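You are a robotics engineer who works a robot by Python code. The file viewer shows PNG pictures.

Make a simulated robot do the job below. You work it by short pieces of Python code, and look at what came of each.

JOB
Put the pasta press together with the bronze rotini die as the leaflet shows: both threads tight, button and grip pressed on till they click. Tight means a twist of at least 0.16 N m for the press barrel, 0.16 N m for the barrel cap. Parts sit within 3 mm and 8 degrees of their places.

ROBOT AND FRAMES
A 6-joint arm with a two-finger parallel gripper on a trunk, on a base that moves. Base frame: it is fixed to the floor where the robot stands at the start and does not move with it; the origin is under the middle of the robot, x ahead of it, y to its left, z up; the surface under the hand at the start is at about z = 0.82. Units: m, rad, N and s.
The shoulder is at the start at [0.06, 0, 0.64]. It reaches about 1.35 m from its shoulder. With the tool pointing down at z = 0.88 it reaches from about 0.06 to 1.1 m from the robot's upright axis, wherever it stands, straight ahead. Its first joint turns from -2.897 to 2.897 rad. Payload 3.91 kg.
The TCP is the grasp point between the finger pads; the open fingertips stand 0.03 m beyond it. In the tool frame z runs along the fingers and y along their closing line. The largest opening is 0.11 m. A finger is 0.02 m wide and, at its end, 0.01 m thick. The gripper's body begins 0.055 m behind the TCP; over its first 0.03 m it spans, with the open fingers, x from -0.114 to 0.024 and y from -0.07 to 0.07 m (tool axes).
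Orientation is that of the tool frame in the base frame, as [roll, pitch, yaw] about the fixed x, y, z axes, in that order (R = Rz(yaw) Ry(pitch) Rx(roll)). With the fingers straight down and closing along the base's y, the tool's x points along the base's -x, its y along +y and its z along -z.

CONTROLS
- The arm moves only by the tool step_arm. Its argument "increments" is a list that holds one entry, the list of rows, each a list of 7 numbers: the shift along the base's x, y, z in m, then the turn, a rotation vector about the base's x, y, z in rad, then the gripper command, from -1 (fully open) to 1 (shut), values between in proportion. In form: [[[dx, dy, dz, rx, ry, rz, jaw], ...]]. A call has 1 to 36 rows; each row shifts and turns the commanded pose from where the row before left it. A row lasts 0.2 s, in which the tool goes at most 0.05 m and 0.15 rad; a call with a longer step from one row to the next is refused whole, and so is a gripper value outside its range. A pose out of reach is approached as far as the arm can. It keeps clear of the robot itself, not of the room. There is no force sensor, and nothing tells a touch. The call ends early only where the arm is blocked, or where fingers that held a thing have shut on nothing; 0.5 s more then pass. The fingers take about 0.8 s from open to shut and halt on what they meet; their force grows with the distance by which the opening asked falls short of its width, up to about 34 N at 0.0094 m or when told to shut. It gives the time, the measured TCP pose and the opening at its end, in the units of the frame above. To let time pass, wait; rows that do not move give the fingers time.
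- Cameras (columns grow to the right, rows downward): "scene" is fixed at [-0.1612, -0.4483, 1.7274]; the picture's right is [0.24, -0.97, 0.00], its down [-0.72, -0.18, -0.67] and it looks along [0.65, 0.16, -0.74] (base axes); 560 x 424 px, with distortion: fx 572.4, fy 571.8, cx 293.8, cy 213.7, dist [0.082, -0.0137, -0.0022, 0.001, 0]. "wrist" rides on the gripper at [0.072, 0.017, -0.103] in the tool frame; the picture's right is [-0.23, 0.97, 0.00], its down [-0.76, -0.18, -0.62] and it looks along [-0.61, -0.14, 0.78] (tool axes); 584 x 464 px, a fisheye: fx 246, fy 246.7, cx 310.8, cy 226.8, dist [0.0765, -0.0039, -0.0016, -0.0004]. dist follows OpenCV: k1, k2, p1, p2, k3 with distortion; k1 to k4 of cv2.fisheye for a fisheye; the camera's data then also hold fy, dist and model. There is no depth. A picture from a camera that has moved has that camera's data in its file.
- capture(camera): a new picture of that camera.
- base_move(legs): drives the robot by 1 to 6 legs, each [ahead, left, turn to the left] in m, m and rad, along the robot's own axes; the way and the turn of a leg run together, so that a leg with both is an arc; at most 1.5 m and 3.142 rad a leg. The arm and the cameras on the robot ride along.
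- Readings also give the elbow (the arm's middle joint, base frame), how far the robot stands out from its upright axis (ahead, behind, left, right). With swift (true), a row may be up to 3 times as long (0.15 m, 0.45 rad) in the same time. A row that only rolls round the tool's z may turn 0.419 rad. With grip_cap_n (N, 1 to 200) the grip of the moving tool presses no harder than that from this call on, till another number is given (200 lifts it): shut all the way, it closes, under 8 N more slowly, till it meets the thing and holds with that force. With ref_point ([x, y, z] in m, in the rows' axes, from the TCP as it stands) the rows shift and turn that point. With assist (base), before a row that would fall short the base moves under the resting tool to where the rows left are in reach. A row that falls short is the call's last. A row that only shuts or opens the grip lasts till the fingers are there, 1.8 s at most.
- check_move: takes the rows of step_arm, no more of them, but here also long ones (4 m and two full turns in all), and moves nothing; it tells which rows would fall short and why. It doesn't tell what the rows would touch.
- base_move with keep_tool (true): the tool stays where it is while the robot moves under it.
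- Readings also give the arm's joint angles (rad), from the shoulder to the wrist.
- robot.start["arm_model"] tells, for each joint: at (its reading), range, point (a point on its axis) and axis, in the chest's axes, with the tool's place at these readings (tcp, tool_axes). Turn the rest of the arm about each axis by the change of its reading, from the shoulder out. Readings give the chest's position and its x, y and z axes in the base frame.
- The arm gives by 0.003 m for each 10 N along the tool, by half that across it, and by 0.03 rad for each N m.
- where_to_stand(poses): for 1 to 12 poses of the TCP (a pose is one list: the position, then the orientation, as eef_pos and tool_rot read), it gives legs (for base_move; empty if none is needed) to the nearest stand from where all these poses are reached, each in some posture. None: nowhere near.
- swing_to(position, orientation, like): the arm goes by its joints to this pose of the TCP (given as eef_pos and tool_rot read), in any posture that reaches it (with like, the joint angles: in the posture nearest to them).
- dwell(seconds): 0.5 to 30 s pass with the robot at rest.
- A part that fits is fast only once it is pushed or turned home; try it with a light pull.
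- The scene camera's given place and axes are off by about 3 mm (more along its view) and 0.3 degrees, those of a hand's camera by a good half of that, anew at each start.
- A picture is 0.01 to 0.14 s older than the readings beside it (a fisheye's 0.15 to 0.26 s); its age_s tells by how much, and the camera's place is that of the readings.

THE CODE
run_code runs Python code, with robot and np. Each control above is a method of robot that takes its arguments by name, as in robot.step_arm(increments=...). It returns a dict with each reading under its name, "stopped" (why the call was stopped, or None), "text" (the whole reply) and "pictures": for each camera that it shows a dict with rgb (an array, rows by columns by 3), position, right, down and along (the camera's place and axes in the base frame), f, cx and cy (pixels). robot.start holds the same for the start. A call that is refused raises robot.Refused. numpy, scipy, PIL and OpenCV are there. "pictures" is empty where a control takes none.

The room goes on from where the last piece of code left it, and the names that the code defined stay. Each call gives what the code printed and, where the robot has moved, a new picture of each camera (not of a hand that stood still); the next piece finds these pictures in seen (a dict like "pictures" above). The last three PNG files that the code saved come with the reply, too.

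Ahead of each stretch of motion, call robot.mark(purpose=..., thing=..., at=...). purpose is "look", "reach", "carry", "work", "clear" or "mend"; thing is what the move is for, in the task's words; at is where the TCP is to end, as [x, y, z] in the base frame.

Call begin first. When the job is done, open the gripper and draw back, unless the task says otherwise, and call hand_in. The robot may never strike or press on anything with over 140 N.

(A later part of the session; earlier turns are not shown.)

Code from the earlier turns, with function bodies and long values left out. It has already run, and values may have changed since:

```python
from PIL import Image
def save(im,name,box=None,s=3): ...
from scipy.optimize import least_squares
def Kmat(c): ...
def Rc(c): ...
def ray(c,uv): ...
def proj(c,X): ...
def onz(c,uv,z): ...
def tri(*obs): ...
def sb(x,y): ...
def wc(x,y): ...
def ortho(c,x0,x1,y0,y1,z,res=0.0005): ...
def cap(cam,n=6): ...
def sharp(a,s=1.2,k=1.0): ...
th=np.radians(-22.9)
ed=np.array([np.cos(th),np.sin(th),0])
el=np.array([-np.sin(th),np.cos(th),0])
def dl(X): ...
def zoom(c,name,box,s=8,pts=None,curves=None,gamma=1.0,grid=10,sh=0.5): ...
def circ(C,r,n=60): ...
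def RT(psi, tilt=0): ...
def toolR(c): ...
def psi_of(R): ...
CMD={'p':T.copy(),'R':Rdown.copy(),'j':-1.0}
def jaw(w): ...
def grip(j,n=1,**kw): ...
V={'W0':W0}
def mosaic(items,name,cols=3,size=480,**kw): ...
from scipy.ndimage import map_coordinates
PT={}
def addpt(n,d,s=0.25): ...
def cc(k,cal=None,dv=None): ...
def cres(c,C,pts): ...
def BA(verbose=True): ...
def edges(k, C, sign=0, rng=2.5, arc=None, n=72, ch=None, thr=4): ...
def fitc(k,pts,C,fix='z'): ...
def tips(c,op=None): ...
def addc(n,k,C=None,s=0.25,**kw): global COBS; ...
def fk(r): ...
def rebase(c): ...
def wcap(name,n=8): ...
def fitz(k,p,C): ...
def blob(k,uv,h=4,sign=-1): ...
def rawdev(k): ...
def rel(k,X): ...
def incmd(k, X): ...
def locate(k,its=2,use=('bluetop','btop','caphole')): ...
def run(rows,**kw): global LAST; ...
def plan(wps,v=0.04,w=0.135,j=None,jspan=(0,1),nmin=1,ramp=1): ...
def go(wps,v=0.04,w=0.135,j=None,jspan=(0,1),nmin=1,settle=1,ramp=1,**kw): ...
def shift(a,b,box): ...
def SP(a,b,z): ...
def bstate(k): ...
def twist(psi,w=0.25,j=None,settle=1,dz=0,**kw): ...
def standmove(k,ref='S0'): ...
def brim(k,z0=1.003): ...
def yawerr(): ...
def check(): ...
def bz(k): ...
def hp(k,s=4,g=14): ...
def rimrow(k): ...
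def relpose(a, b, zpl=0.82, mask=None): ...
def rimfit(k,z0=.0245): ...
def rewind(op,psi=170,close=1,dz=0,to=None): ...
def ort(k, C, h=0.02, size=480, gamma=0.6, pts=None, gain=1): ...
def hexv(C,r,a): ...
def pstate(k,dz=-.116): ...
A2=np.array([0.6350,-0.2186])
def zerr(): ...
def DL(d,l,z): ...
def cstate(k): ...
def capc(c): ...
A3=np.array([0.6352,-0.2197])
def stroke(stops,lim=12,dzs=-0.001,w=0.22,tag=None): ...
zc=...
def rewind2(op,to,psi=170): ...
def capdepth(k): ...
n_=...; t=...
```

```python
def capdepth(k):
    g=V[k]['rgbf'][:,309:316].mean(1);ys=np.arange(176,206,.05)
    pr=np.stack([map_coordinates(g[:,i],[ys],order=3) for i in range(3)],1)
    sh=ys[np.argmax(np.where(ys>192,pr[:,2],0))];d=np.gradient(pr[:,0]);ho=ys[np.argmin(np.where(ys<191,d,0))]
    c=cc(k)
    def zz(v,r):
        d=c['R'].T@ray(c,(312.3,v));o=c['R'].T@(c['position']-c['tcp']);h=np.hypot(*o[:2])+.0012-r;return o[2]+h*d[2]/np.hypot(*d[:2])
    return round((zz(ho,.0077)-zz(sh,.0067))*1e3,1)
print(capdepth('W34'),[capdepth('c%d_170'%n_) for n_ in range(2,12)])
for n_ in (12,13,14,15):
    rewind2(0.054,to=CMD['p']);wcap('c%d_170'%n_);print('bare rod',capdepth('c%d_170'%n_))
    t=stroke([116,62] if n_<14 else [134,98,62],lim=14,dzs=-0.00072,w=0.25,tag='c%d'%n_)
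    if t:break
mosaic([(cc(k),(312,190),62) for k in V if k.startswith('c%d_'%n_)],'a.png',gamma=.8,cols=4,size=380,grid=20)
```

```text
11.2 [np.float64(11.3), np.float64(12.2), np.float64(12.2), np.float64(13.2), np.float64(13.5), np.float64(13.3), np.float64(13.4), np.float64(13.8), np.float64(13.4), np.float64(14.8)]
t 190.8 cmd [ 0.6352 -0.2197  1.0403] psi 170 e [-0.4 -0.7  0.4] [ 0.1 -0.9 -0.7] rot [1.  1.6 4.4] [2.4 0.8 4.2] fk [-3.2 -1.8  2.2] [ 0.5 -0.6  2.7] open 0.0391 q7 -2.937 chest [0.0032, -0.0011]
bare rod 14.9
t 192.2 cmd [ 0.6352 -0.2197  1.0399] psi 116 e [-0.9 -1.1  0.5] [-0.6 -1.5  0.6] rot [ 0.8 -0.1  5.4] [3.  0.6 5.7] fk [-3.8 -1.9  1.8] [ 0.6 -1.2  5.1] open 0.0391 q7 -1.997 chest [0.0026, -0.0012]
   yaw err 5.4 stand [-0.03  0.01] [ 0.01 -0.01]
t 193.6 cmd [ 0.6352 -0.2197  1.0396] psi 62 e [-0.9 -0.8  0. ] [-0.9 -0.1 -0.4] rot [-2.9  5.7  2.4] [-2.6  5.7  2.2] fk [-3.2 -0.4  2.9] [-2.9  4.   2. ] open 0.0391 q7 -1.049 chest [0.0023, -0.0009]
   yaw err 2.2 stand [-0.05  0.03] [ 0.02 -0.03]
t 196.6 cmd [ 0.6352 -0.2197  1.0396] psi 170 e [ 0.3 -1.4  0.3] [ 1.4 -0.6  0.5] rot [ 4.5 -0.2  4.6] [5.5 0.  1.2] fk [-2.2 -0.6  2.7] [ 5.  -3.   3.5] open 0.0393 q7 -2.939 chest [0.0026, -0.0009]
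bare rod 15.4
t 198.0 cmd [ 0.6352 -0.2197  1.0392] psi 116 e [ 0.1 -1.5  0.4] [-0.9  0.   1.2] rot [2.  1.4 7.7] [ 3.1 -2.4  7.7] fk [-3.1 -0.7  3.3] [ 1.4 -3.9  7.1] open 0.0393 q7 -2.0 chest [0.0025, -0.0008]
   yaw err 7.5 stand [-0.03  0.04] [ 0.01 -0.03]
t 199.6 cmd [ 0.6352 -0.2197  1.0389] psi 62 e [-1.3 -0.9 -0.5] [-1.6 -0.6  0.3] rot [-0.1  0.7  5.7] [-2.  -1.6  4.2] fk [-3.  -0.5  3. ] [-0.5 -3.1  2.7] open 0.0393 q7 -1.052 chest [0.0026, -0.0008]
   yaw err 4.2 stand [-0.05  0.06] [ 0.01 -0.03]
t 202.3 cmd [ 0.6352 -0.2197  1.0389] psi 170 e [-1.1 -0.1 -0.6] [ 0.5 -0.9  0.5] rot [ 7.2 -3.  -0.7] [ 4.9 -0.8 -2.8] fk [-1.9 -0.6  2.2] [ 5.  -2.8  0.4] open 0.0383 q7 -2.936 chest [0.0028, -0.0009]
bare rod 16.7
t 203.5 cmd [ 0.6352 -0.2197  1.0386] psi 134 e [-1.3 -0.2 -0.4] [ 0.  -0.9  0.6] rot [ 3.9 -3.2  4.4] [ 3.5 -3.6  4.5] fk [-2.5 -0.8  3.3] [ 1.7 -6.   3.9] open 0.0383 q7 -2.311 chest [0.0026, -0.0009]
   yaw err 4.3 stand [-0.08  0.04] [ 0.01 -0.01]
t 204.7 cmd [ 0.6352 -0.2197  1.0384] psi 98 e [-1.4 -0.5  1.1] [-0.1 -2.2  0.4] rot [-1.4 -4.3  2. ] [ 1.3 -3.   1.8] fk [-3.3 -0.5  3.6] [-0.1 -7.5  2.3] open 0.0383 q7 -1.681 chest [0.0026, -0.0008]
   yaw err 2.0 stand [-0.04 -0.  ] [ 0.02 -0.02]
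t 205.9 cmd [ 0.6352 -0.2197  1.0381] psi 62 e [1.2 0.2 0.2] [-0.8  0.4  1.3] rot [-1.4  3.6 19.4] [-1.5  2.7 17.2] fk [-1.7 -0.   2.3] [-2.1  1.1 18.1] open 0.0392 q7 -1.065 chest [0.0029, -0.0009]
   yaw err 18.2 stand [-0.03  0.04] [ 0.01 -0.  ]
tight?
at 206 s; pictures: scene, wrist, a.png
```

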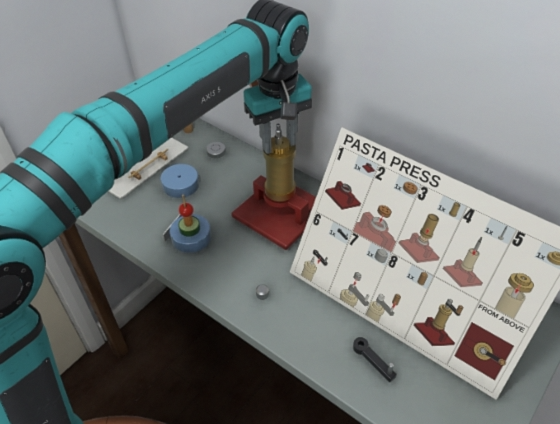

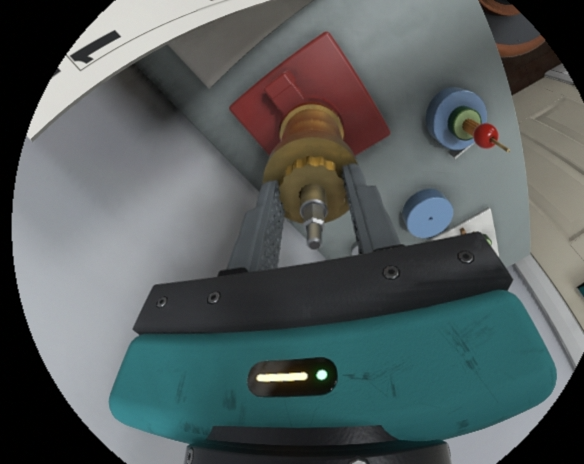

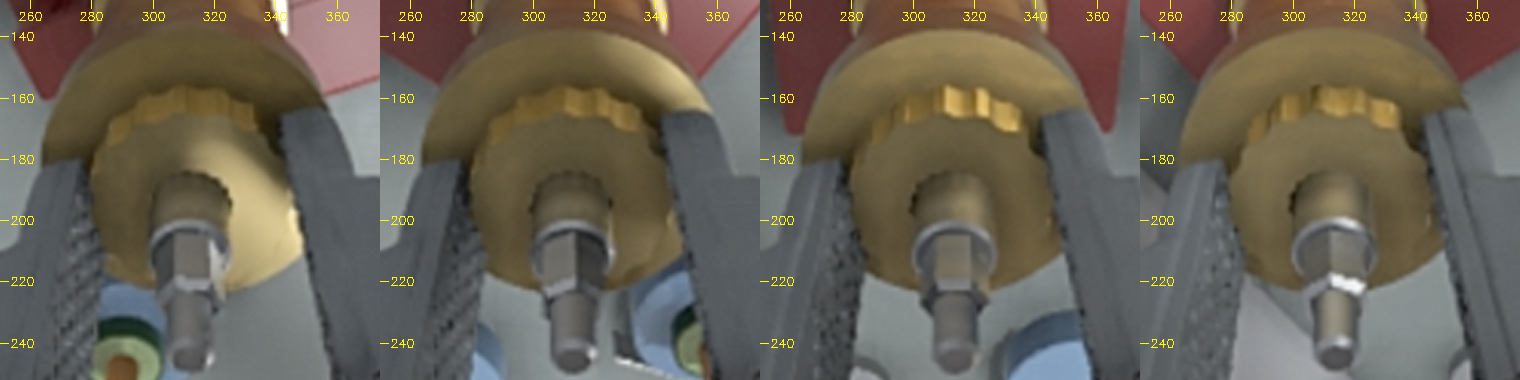

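```python
run(twist(57,w=0.06,settle=1));check();wcap('T0')
robot.mark(purpose='clear',thing='barrel cap',at=[*A3,1.105])
run([[0,0,0,0,0,0,jaw(0.054)],[0,0,0.002,0,0,0,jaw(0.054)],[0,0,0,0,0,0,jaw(0.054)]]);check();wcap('T1');relpose('T0','T1')
hub=np.array([.3637,-.4383,.832])
cpin=tri((cc('S16'),(391.3,364.5)),(cc('W33'),(549,153)));print(cpin)
Image.fromarray(np.vstack([np.hstack([ort(k,hub-el*.032,.055,gain=1.5) for k in ('S16','W32','W33')]),np.hstack([ort(k,hub,.016,gain=2) for k in ('W34','W32','W33')])])).save('a.png')
mosaic([(cc(k),(312,200),56) for k in ('c14_62','T0','T1')],'b.png',gamma=.8,grid=20)
```

```text
t 206.9 cmd [ 0.6352 -0.2197  1.0381] psi 57 e [ 1.  -0.2  0.3] [-0.3  0.   1. ] rot [-1.3  3.4 18.8] [-1.8  3.6 19.4] fk [-1.8  0.2  2.9] [-0.9  1.8 17.1] open 0.0396 q7 -0.977 chest [0.003, -0.0008]
   yaw err 18.4 stand [-0.01  0.04] [0.01 0.  ]
t 207.9 cmd [ 0.6352 -0.2197  1.0401] psi 57 e [-0.6 -0.3  0.3] [-0.2  0.5  0.6] rot [-0.8  5.7  0.8] [ 1.9  3.7 -1.6] fk [-2.   0.7  3. ] [ 1.3  2.  -2. ] open 0.0546 q7 -0.958 chest [0.003, -0.0008]
   yaw err -0.9 stand [-0.05  0.04] [0.03 0.01]
T0 T1 mm/mrad [  0.49  -0.22  -1.7    5.55   3.39 -36.33] 32 0.2605832866821558
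(array([ 0.3248, -0.4937,  0.8551]), [array([ 0.3, -0.1]), array([-0.2,  0.2])])
at 208 s; pictures: scene, wrist, a.png, b.png
```

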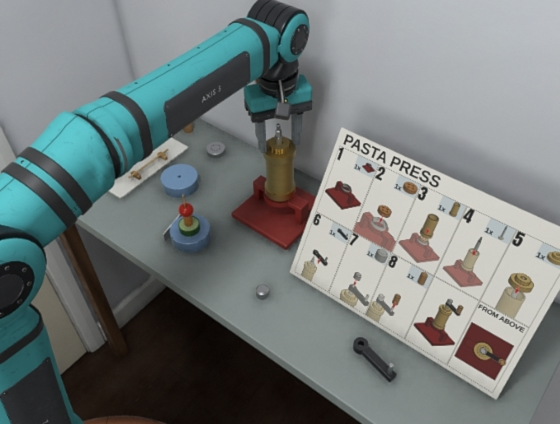

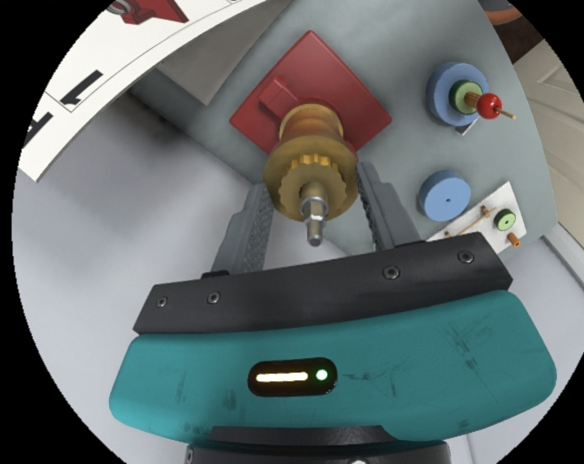

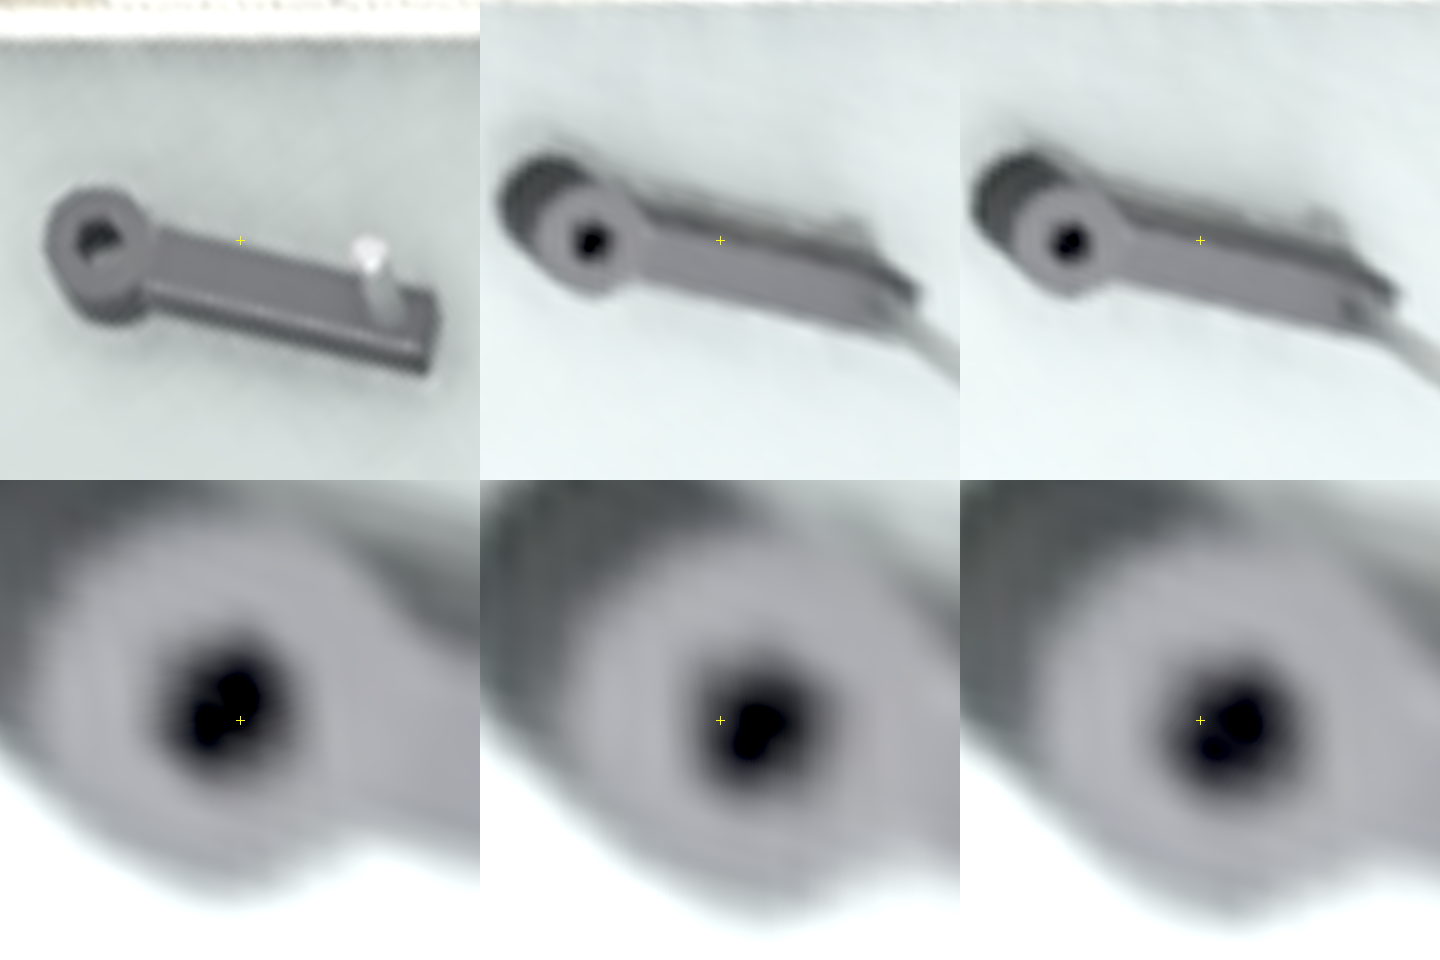

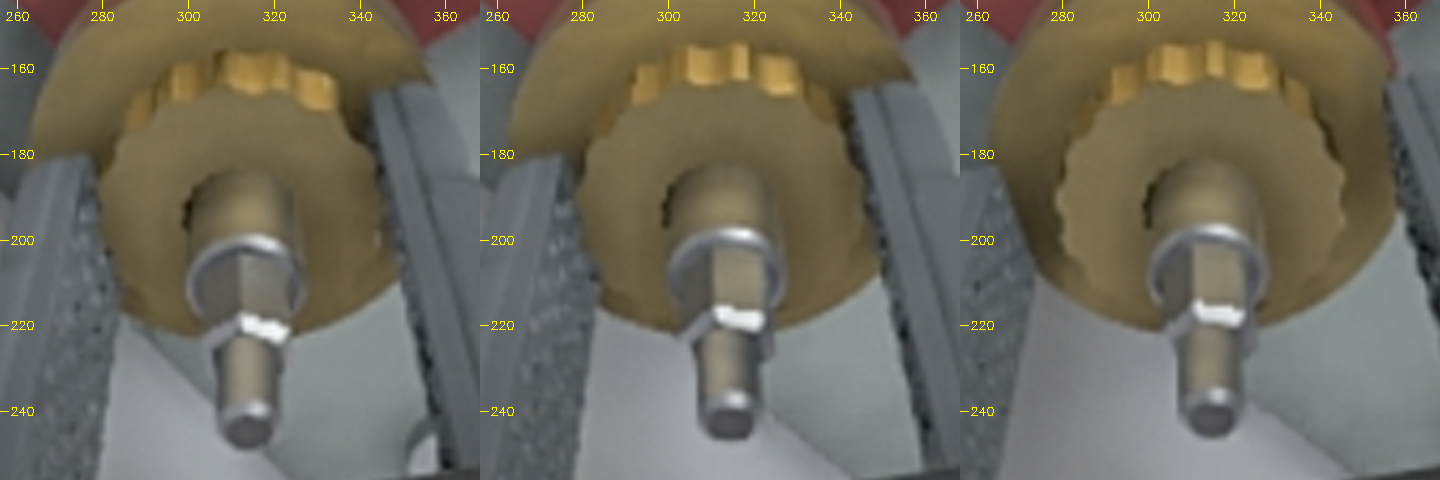

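```python
ca=np.radians(-102.2)+th;cu=np.array([np.cos(ca),np.sin(ca),0]);G=hub+cu*0.027
go([((*A3,1.105),RT(62))],v=0.03,settle=0)
robot.mark(purpose='reach',thing='crank',at=[G[0],G[1],0.851])
go([(DL(0.58,0.02,1.11),RT(66)),(DL(0.50,-0.15,1.04),RT(73)),((G[0],G[1],0.94),RT(77.8)),((G[0],G[1],0.895),RT(77.8))],j=jaw(0.045),settle=2,ramp=2)
wcap('W35',12);V['S24']=cap('scene',12);c=cc('W35')
Image.fromarray(np.hstack([ort('W35',hub-el*.032,.055,gain=1.5,size=720),ort('W35',hub,.016,gain=2,size=720)])).save('a.png')
mosaic([(c,(312,160),60),(cc('S24'),(279,140),30)],'b.png',gamma=.7,cols=2,size=720)
```

```text
t 209.1 cmd [ 0.6352 -0.2197  1.105 ] psi 62 e [ 0.4 -0.2 -0.6] [-0.1  0.3  0.3] rot [-4.2 -0.1 -0.9] [-3.9  0.7 -1.8] fk [-2.2  0.2  2.7] [-2.3 -2.  -2.4] open 0.0546 q7 -1.045 chest [0.003, -0.0008]
t 212.7 cmd [ 0.3482 -0.4604  0.895 ] psi 78 e [ 1.7 -0.7 -1.5] [ 0.4  0.1 -0.2] rot [-2.9  1.2  3.2] [-1.2  0.1  1.4] fk [-1.1  0.4  2. ] [-4.2 -1.8  1.5] open 0.0456 q7 -1.97 chest [0.0019, -0.0015]
at 213 s; pictures: scene, wrist, a.png, b.png
```

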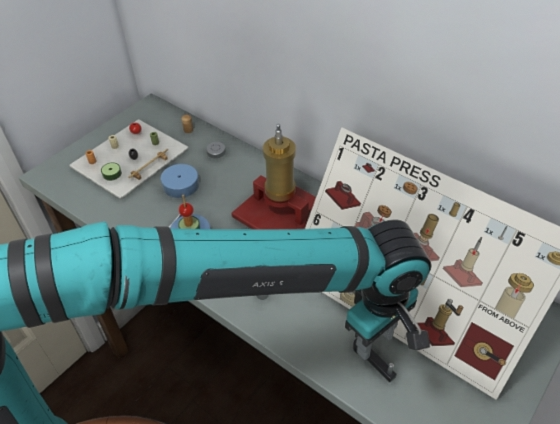

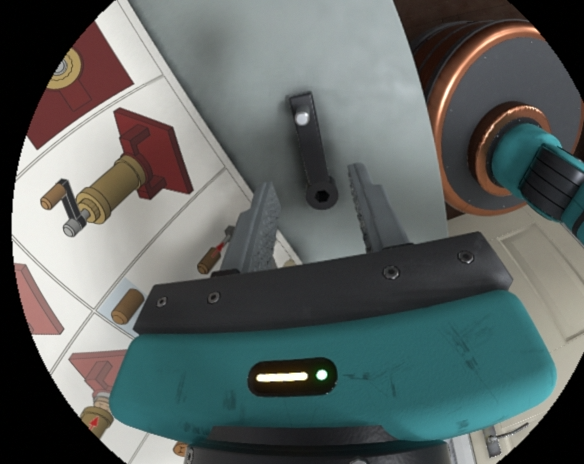

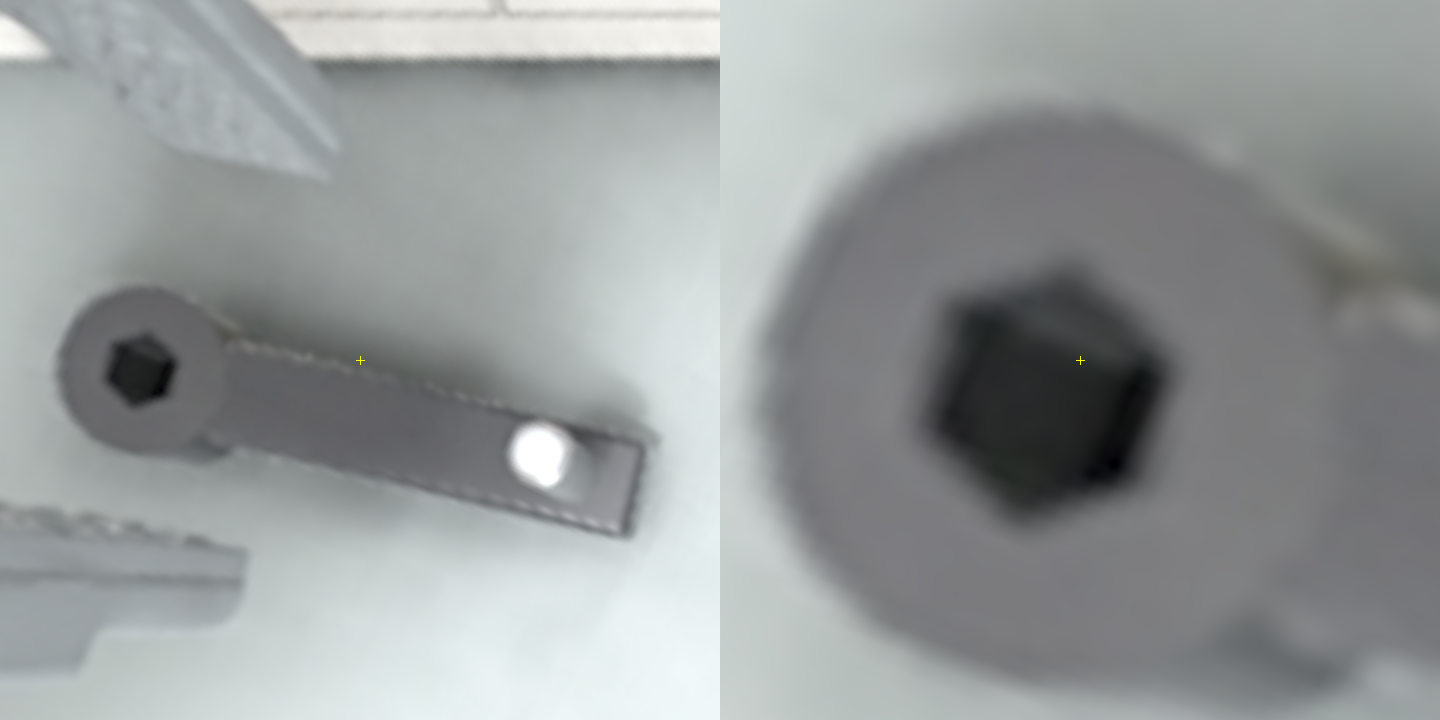

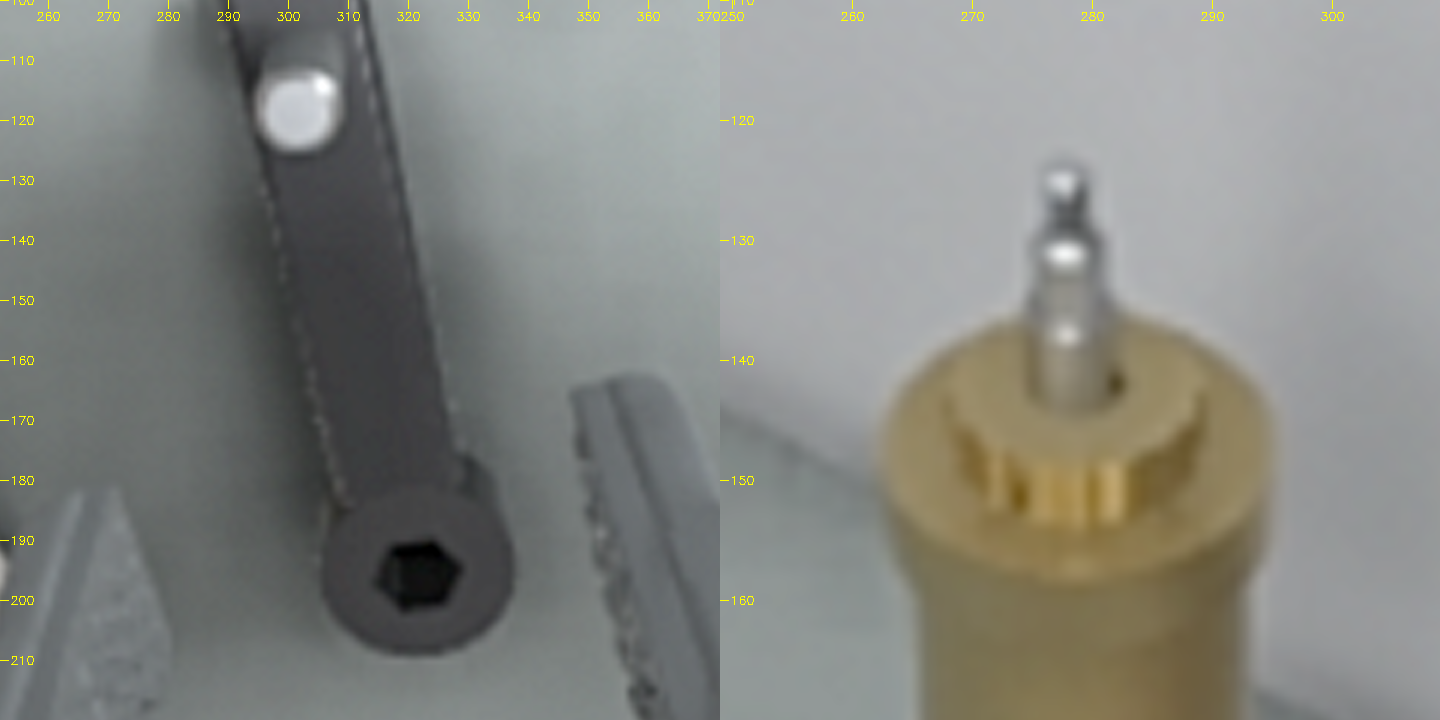

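```python
hubc=hub+el*.0015-ed*.0014
ca=np.radians(-103)+th;cu=np.array([np.cos(ca),np.sin(ca),0]);G=hubc+cu*0.026;R=RT(77)
go([((G[0],G[1],0.8505),R)],v=0.013,j=jaw(0.03),settle=0)
grip(1,3)
wcap('W36',12);c=cc('W36')
def hexfit(k,z,C0,a0,sign=1,af=.0052,sides=range(6),rng=2):
    c=cc(k);x=np.array([C0[0],C0[1],af,a0]);g=c['rgbf'].mean(2)
    for it in range(3):
        P_=[];I=[]
        for i in sides:
            a=np.radians(x[3]+60*i)+th;n=np.array([np.cos(a),np.sin(a),0]);t=np.array([-n[1],n[0],0])
            for u in np.linspace(-.35,.35,7)*x[2]:
                s=np.linspace(-rng,rng,81)*.0008;X=np.array([x[0],x[1],z])+t*u+n*(x[2]+s[:,None]);p=proj(c,X)
                pr=map_coordinates(g,[p[:,1],p[:,0]],order=3);j=np.argmax(sign*np.gradient(pr));P_.append(X[j]);I.append(i)
        P_=np.array(P_);I=np.array(I)
        def f(x):
            a=np.radians(x[3]+60*I)+th;return ((P_[:,0]-x[0])*np.cos(a)+(P_[:,1]-x[1])*np.sin(a)-x[2])*1e3
        r=least_squares(f,x,loss='soft_l1',f_scale=.1,x_scale=[1e-3]*3+[1]);x=r.x
    print(k,'hex',x,'in tool',rel(k,[x[0],x[1],z]),'ang rel',x[3]-psi_of(c['R']),np.median(np.abs(r.fun)));return x
hexfit('W35',.832,hubc,77);x=hexfit('W36',.832,hubc,77)
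Image.fromarray(np.hstack([zoom(c,None,(262,130,382,250),6,gamma=.6),ort('W36',np.r_[x[:2],.832],.016,gain=2,size=720)])).save('a.png')
```

```text
t 214.1 cmd [ 0.3477 -0.4574  0.8505] psi 77 e [ 1.  -0.5 -0.5] [ 1.   0.1 -0.7] rot [-1.3  3.8  7.7] [-0.6  6.1  6.4] fk [-1.2  0.2  1.5] [0.4 2.1 5.1] open 0.0299 q7 -1.957 chest [0.0019, -0.0015]
t 215.1 cmd [ 0.3477 -0.4574  0.8505] psi 77 e [ 0.7 -0.7 -0.6] [-0.9 -0.   0.4] rot [-1.8  3.1 -1. ] [-1.3  1.7 -2.6] fk [-1.   0.2  1.4] [ 0.9  1.5 -1.3] open 0.0149 q7 -1.951 chest [0.002, -0.0015]
W35 hex [ 0.3628 -0.4363  0.0051 75.2096] in tool [-0.0281  0.0018  0.063 ] ang rel -2.5904465346780796 0.047254687022497965
W36 hex [ 0.3629 -0.4373  0.005  78.4289] in tool [-0.0252 -0.0004  0.0185] ang rel 1.428857462764995 0.1238590639825567
at 215 s; pictures: scene, wrist, a.png
```

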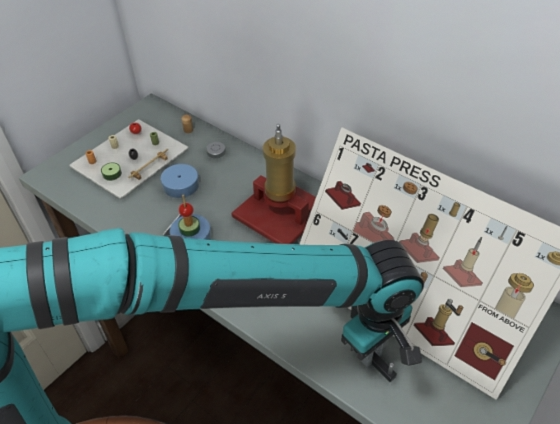

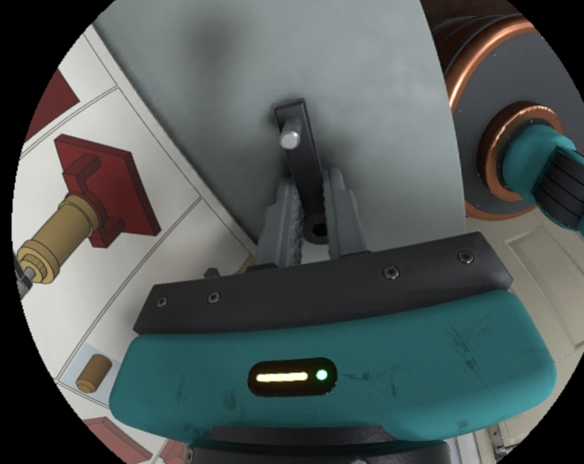

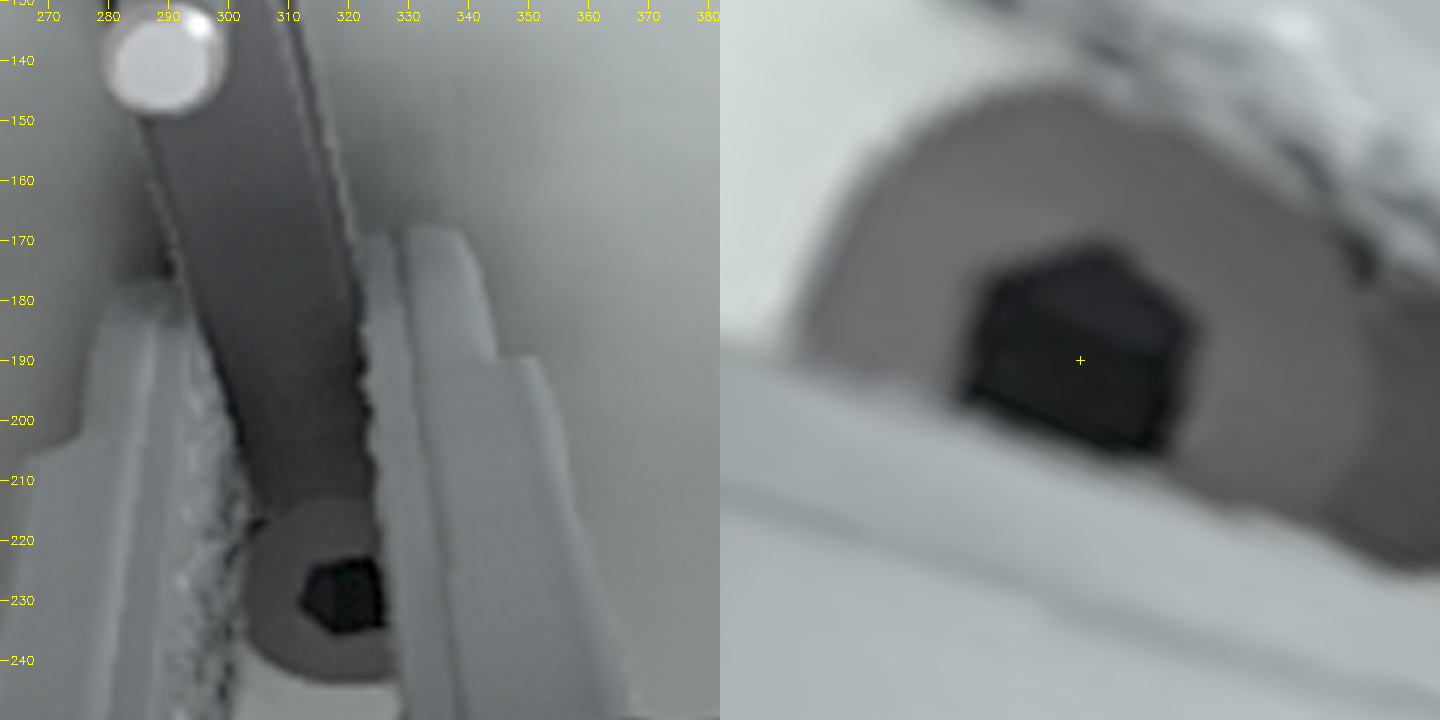

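```python
print(onz(cc('T1'),(314.6,242),1.059),onz(cc('c14_170'),(311.6,243.5),1.059),onz(cc('S24'),(277.7,124.3),1.059),tri((cc('T1'),(314.6,242)),(cc('c14_170'),(311.6,243.5))))
R=RT(91);HUB=np.array([-0.0253,0.0,0.0185]);ROD=np.array([0.6340,-0.2184])
tg=np.r_[ROD,0]-R@[HUB[0],HUB[1],0]
robot.mark(purpose='carry',thing='crank',at=[tg[0],tg[1],1.0655])
go([((G[0],G[1]+.003,0.90),RT(77)),(DL(0.51,-0.19,1.04),RT(82)),(DL(0.60,-0.01,1.12),RT(88)),((tg[0]-.006,tg[1],1.112),R),((tg[0],tg[1],1.095),R)],v=0.034,ramp=3,settle=2)
wcap('W37',12);V['S25']=cap('scene',12);c=cc('W37');print(shift('W36','W37',(278,128,302,152)))
def crc(c): h=c['tcp']+c['R']@HUB;return [circ(h,.013),circ(h-[0,0,.014],.013),circ([*ROD,1.059],.0035,16),circ([*ROD,1.033],.0072,24)]
mosaic([(c,(315,205),45,crc(c)),(cc('S25'),(283,125),22,crc(c)),(c,(315,205),45),(cc('S25'),(283,125),22)],'b.png',gamma=.7,cols=2,size=640)
```

```text
[ 0.6364 -0.218   1.059 ] [ 0.6343 -0.2184  1.059 ] [ 0.6346 -0.2179  1.059 ] (array([ 0.6351, -0.2189,  1.0603]), [array([-0.6, -0.5]), array([-0.6,  0.5])])
t 219.5 cmd [ 0.6246 -0.2419  1.095 ] psi 91 e [-0.6 -0.6  0.1] [-0.6 -0.  -0.9] rot [ 1.1  3.2 -2.3] [ 0.4  3.7 -3. ] fk [-2.5 -0.5  2. ] [ 1.8  2.9 -5.5] open 0.0149 q7 -1.59 chest [0.003, -0.0009]
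(array([0.04, 0.34]), 0.86)
at 219 s; pictures: scene, wrist, b.png
```

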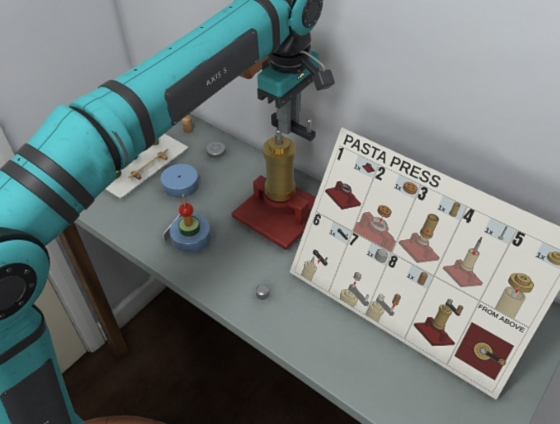

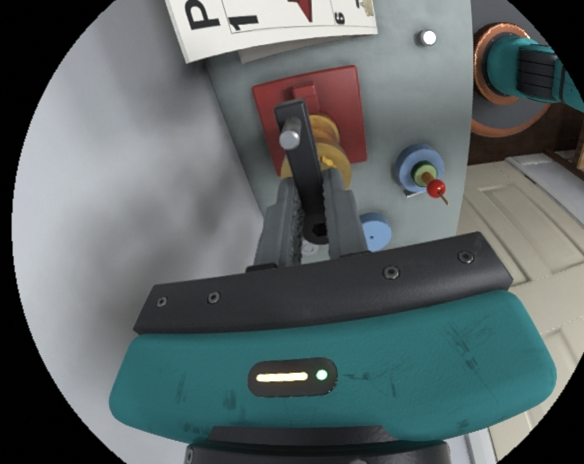

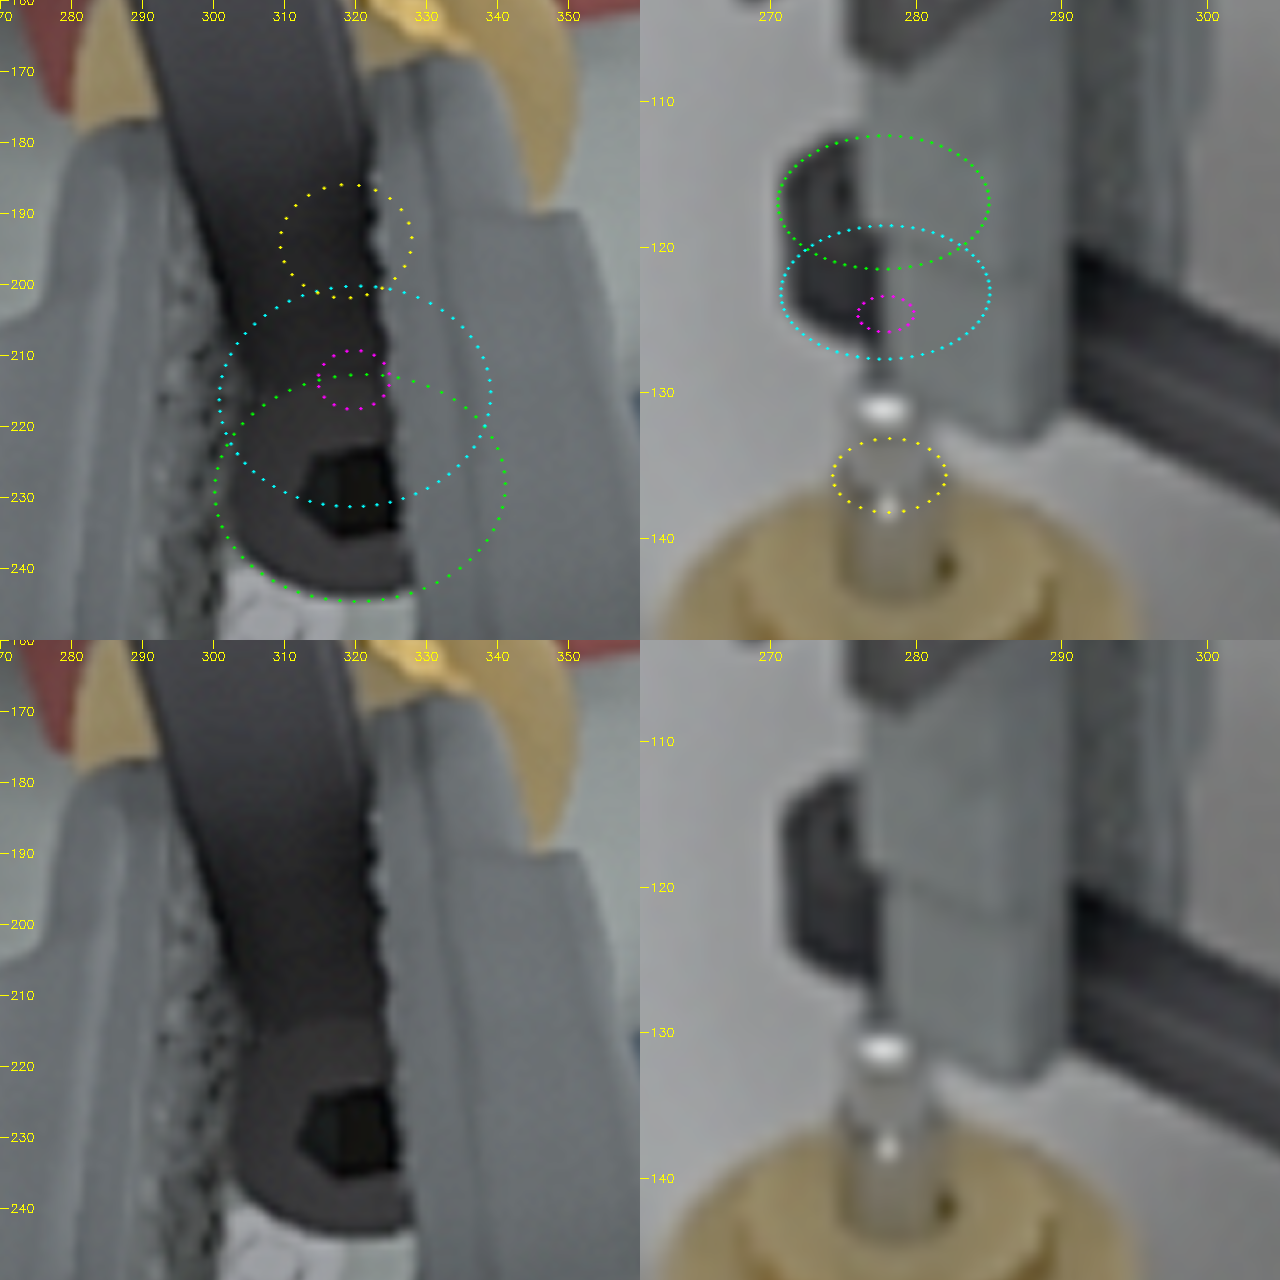

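```python
C=np.r_[A2,1.006,.0315];p=edges('W37',C,sign=-1,ch=[0,1,-1],rng=3,arc=(75,120,235,280));print(fitc('W37',p,C))
go([((tg[0],tg[1],1.081),R)],v=0.005,settle=1)
wcap('W38',16);V['S26']=cap('scene',12);c=cc('W38')
mosaic([(c,(320,228),20,crc(c)),(c,(320,228),20),(cc('S26'),(283,128),22,crc(c))],'b.png',gamma=.5,cols=3,size=500,grid=5)
```

```text
(array([ 0.6342, -0.2211,  1.006 ,  0.0307]), 0.09, 17)
t 220.9 cmd [ 0.6246 -0.2419  1.081 ] psi 91 e [ 1.6  0.9 -0.7] [ 0.6  0.5 -0.3] rot [ 2.9  3.7 -5.3] [ 0.4  3.7 -3. ] fk [-2.2  0.6  3.7] [ 0.7  0.1 -3.4] open 0.0149 q7 -1.59 chest [0.003, -0.0009]
at 221 s; pictures: scene, wrist, b.png
```

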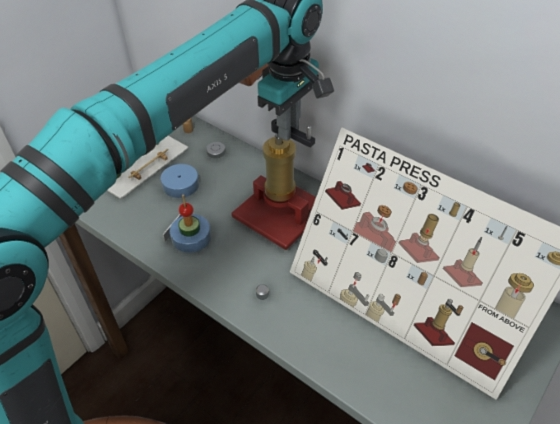

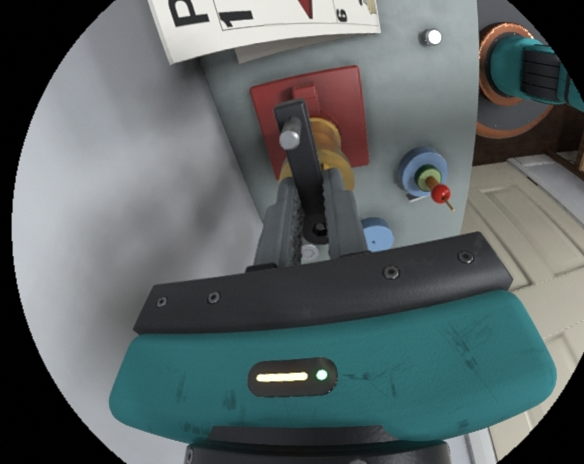

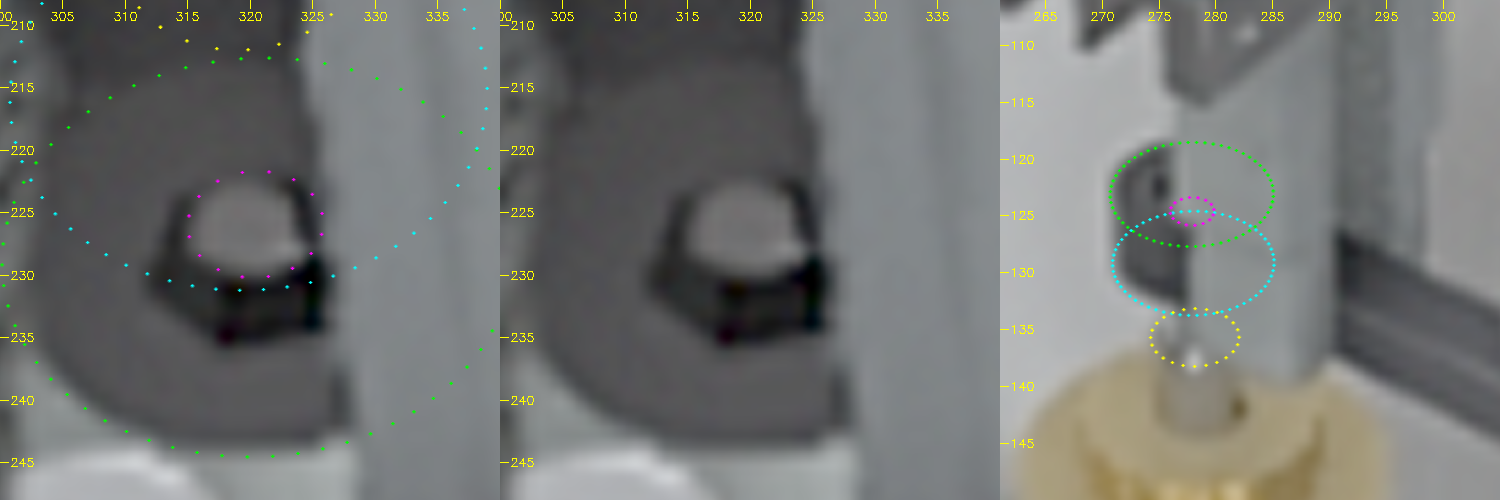

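```python
go([((tg[0],tg[1],1.073),R)],v=0.004,settle=0)
if zerr()<0.0015: go([((tg[0],tg[1],1.0625),R)],v=0.004,settle=1)
wcap('W39',12);V['S27']=cap('scene',12);c=cc('W39');print(shift('W38','W39',(278,128,302,152)));relpose('W38','W39')
mosaic([(c,(320,230),24,crc(c)),(c,(320,230),24),(cc('S27'),(283,134),22,crc(c))],'b.png',gamma=.5,cols=3,size=500,grid=5)
```

```text
t 221.8 cmd [ 0.6246 -0.2419  1.073 ] psi 91 e [-1.2 -0.  -0.1] [-1.3  0.4 -0.1] rot [ 1.1  5.6 -4.9] [ 0.4  3.7 -3. ] fk [-2.6 -0.5  3.5] [ 1.1  1.1 -5.4] open 0.0149 q7 -1.59 chest [0.0031, -0.0009]
t 223.2 cmd [ 0.6246 -0.2419  1.0625] psi 91 e [-0.2 -0.6  2.8] [-0.8 -0.6  3.2] rot [-0.8 -3.4  2.7] [ 0.3 -1.9  3. ] fk [-2.8  0.1  6.3] [-0.5 -7.3  1.5] open 0.0149 q7 -1.597 chest [0.0028, -0.0007]
(array([-0.09,  0.01]), 0.99)
W38 W39 mm/mrad [ 13.1   -6.16 -34.95  23.81  62.29  -6.28] 56 0.6181344129463184
at 223 s; pictures: scene, wrist, b.png
```

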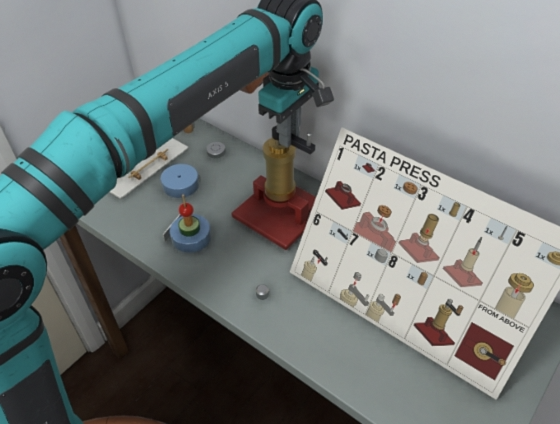

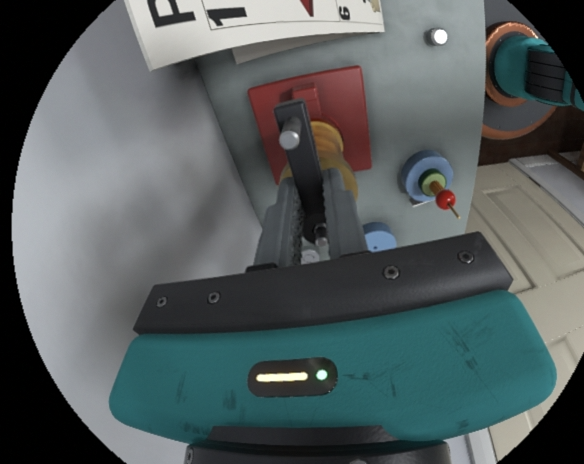

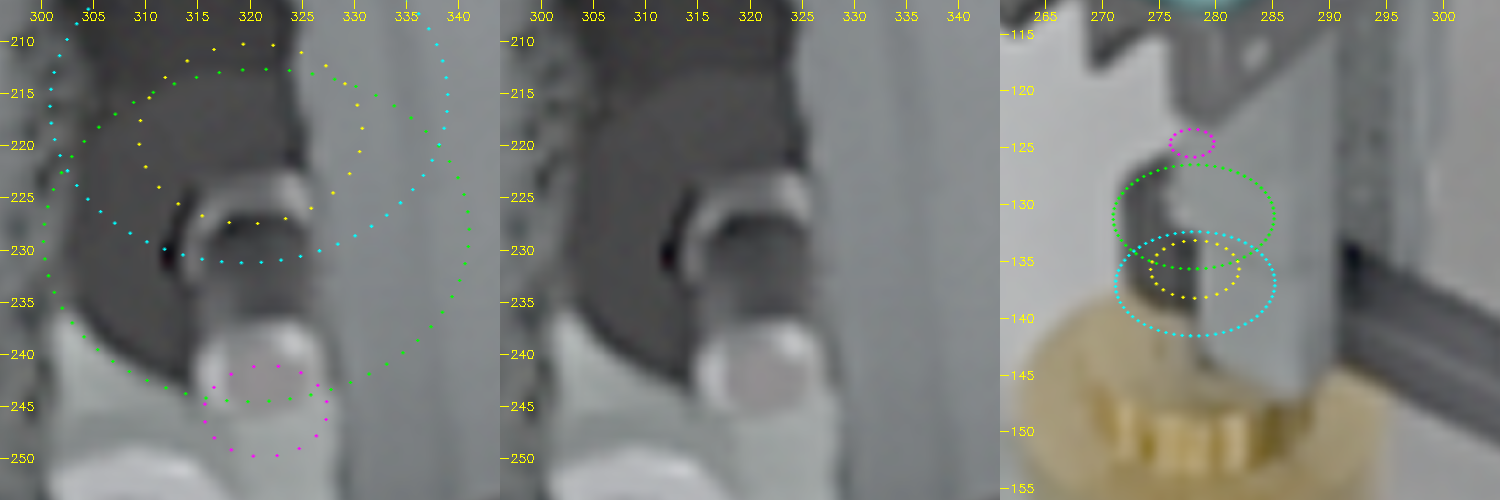

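```python
robot.mark(purpose='clear',thing='crank',at=[tg[0],tg[1],1.115])
run([[0,0,0.002,0,0,0,1],[0,0,0,0,0,0,jaw(0.036)]])
go([((tg[0],tg[1],1.115),R)],v=0.02,j=jaw(0.05),settle=1);wcap('W40',12)
bu=PT['button'].copy()
robot.mark(purpose='reach',thing='button',at=[bu[0],bu[1],0.853])
go([(DL(0.56,0.0,1.10),R),(DL(0.492,-0.05,0.98),R),((bu[0],bu[1],0.895),R)],settle=2,ramp=2)
wcap('W41',12);V['S28']=cap('scene',16);c=cc('W41')
cb=[circ([*bu[:2],.8355],.0093),circ([*bu[:2],.833],.012),circ([*bu[:2],.818],.012)]
mosaic([(c,bu,26,cb),(cc('W40'),(310,160),60),(cc('S28'),(292,135),32),(cc('W31'),bu-[0,0,.008],24,cb),(cc('W30'),bu-[0,0,.008],20,cb),(cc('S28'),bu-[0,0,.008],12,cb)],'b.png',gamma=.7,cols=3,size=500)
```

```text
t 223.9 cmd [ 0.6246 -0.2419  1.0645] psi 91 e [ 0.1 -0.4  0.9] [-0.2 -0.7  1.6] rot [ 1.4 -4.   1.1] [ 0.7 -0.9  3. ] fk [-3.  -0.3  3. ] [ 1.4 -5.7  2.5] open 0.0358 q7 -1.599 chest [0.003, -0.0009]
t 225.1 cmd [ 0.6246 -0.2419  1.115 ] psi 91 e [ 0.2 -1.5 -0.7] [-1.3 -0.5  1.2] rot [ 2.5 -2.5  2.4] [ 2.6 -1.7  3. ] fk [-2.3 -0.6  3. ] [ 1.4 -5.8  2.8] open 0.0497 q7 -1.599 chest [0.0029, -0.0009]
t 227.7 cmd [ 0.4273 -0.24    0.895 ] psi 91 e [-0.1 -0.9  0.4] [-1.9 -0.2  1.3] rot [ 1.2 -0.4  3.1] [ 0.9 -3.2  2. ] fk [-1.7  0.4  2.6] [ 2.  -3.5  2.6] open 0.0497 q7 -1.773 chest [0.0017, -0.0005]
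at 228 s; pictures: scene, wrist, b.png
```

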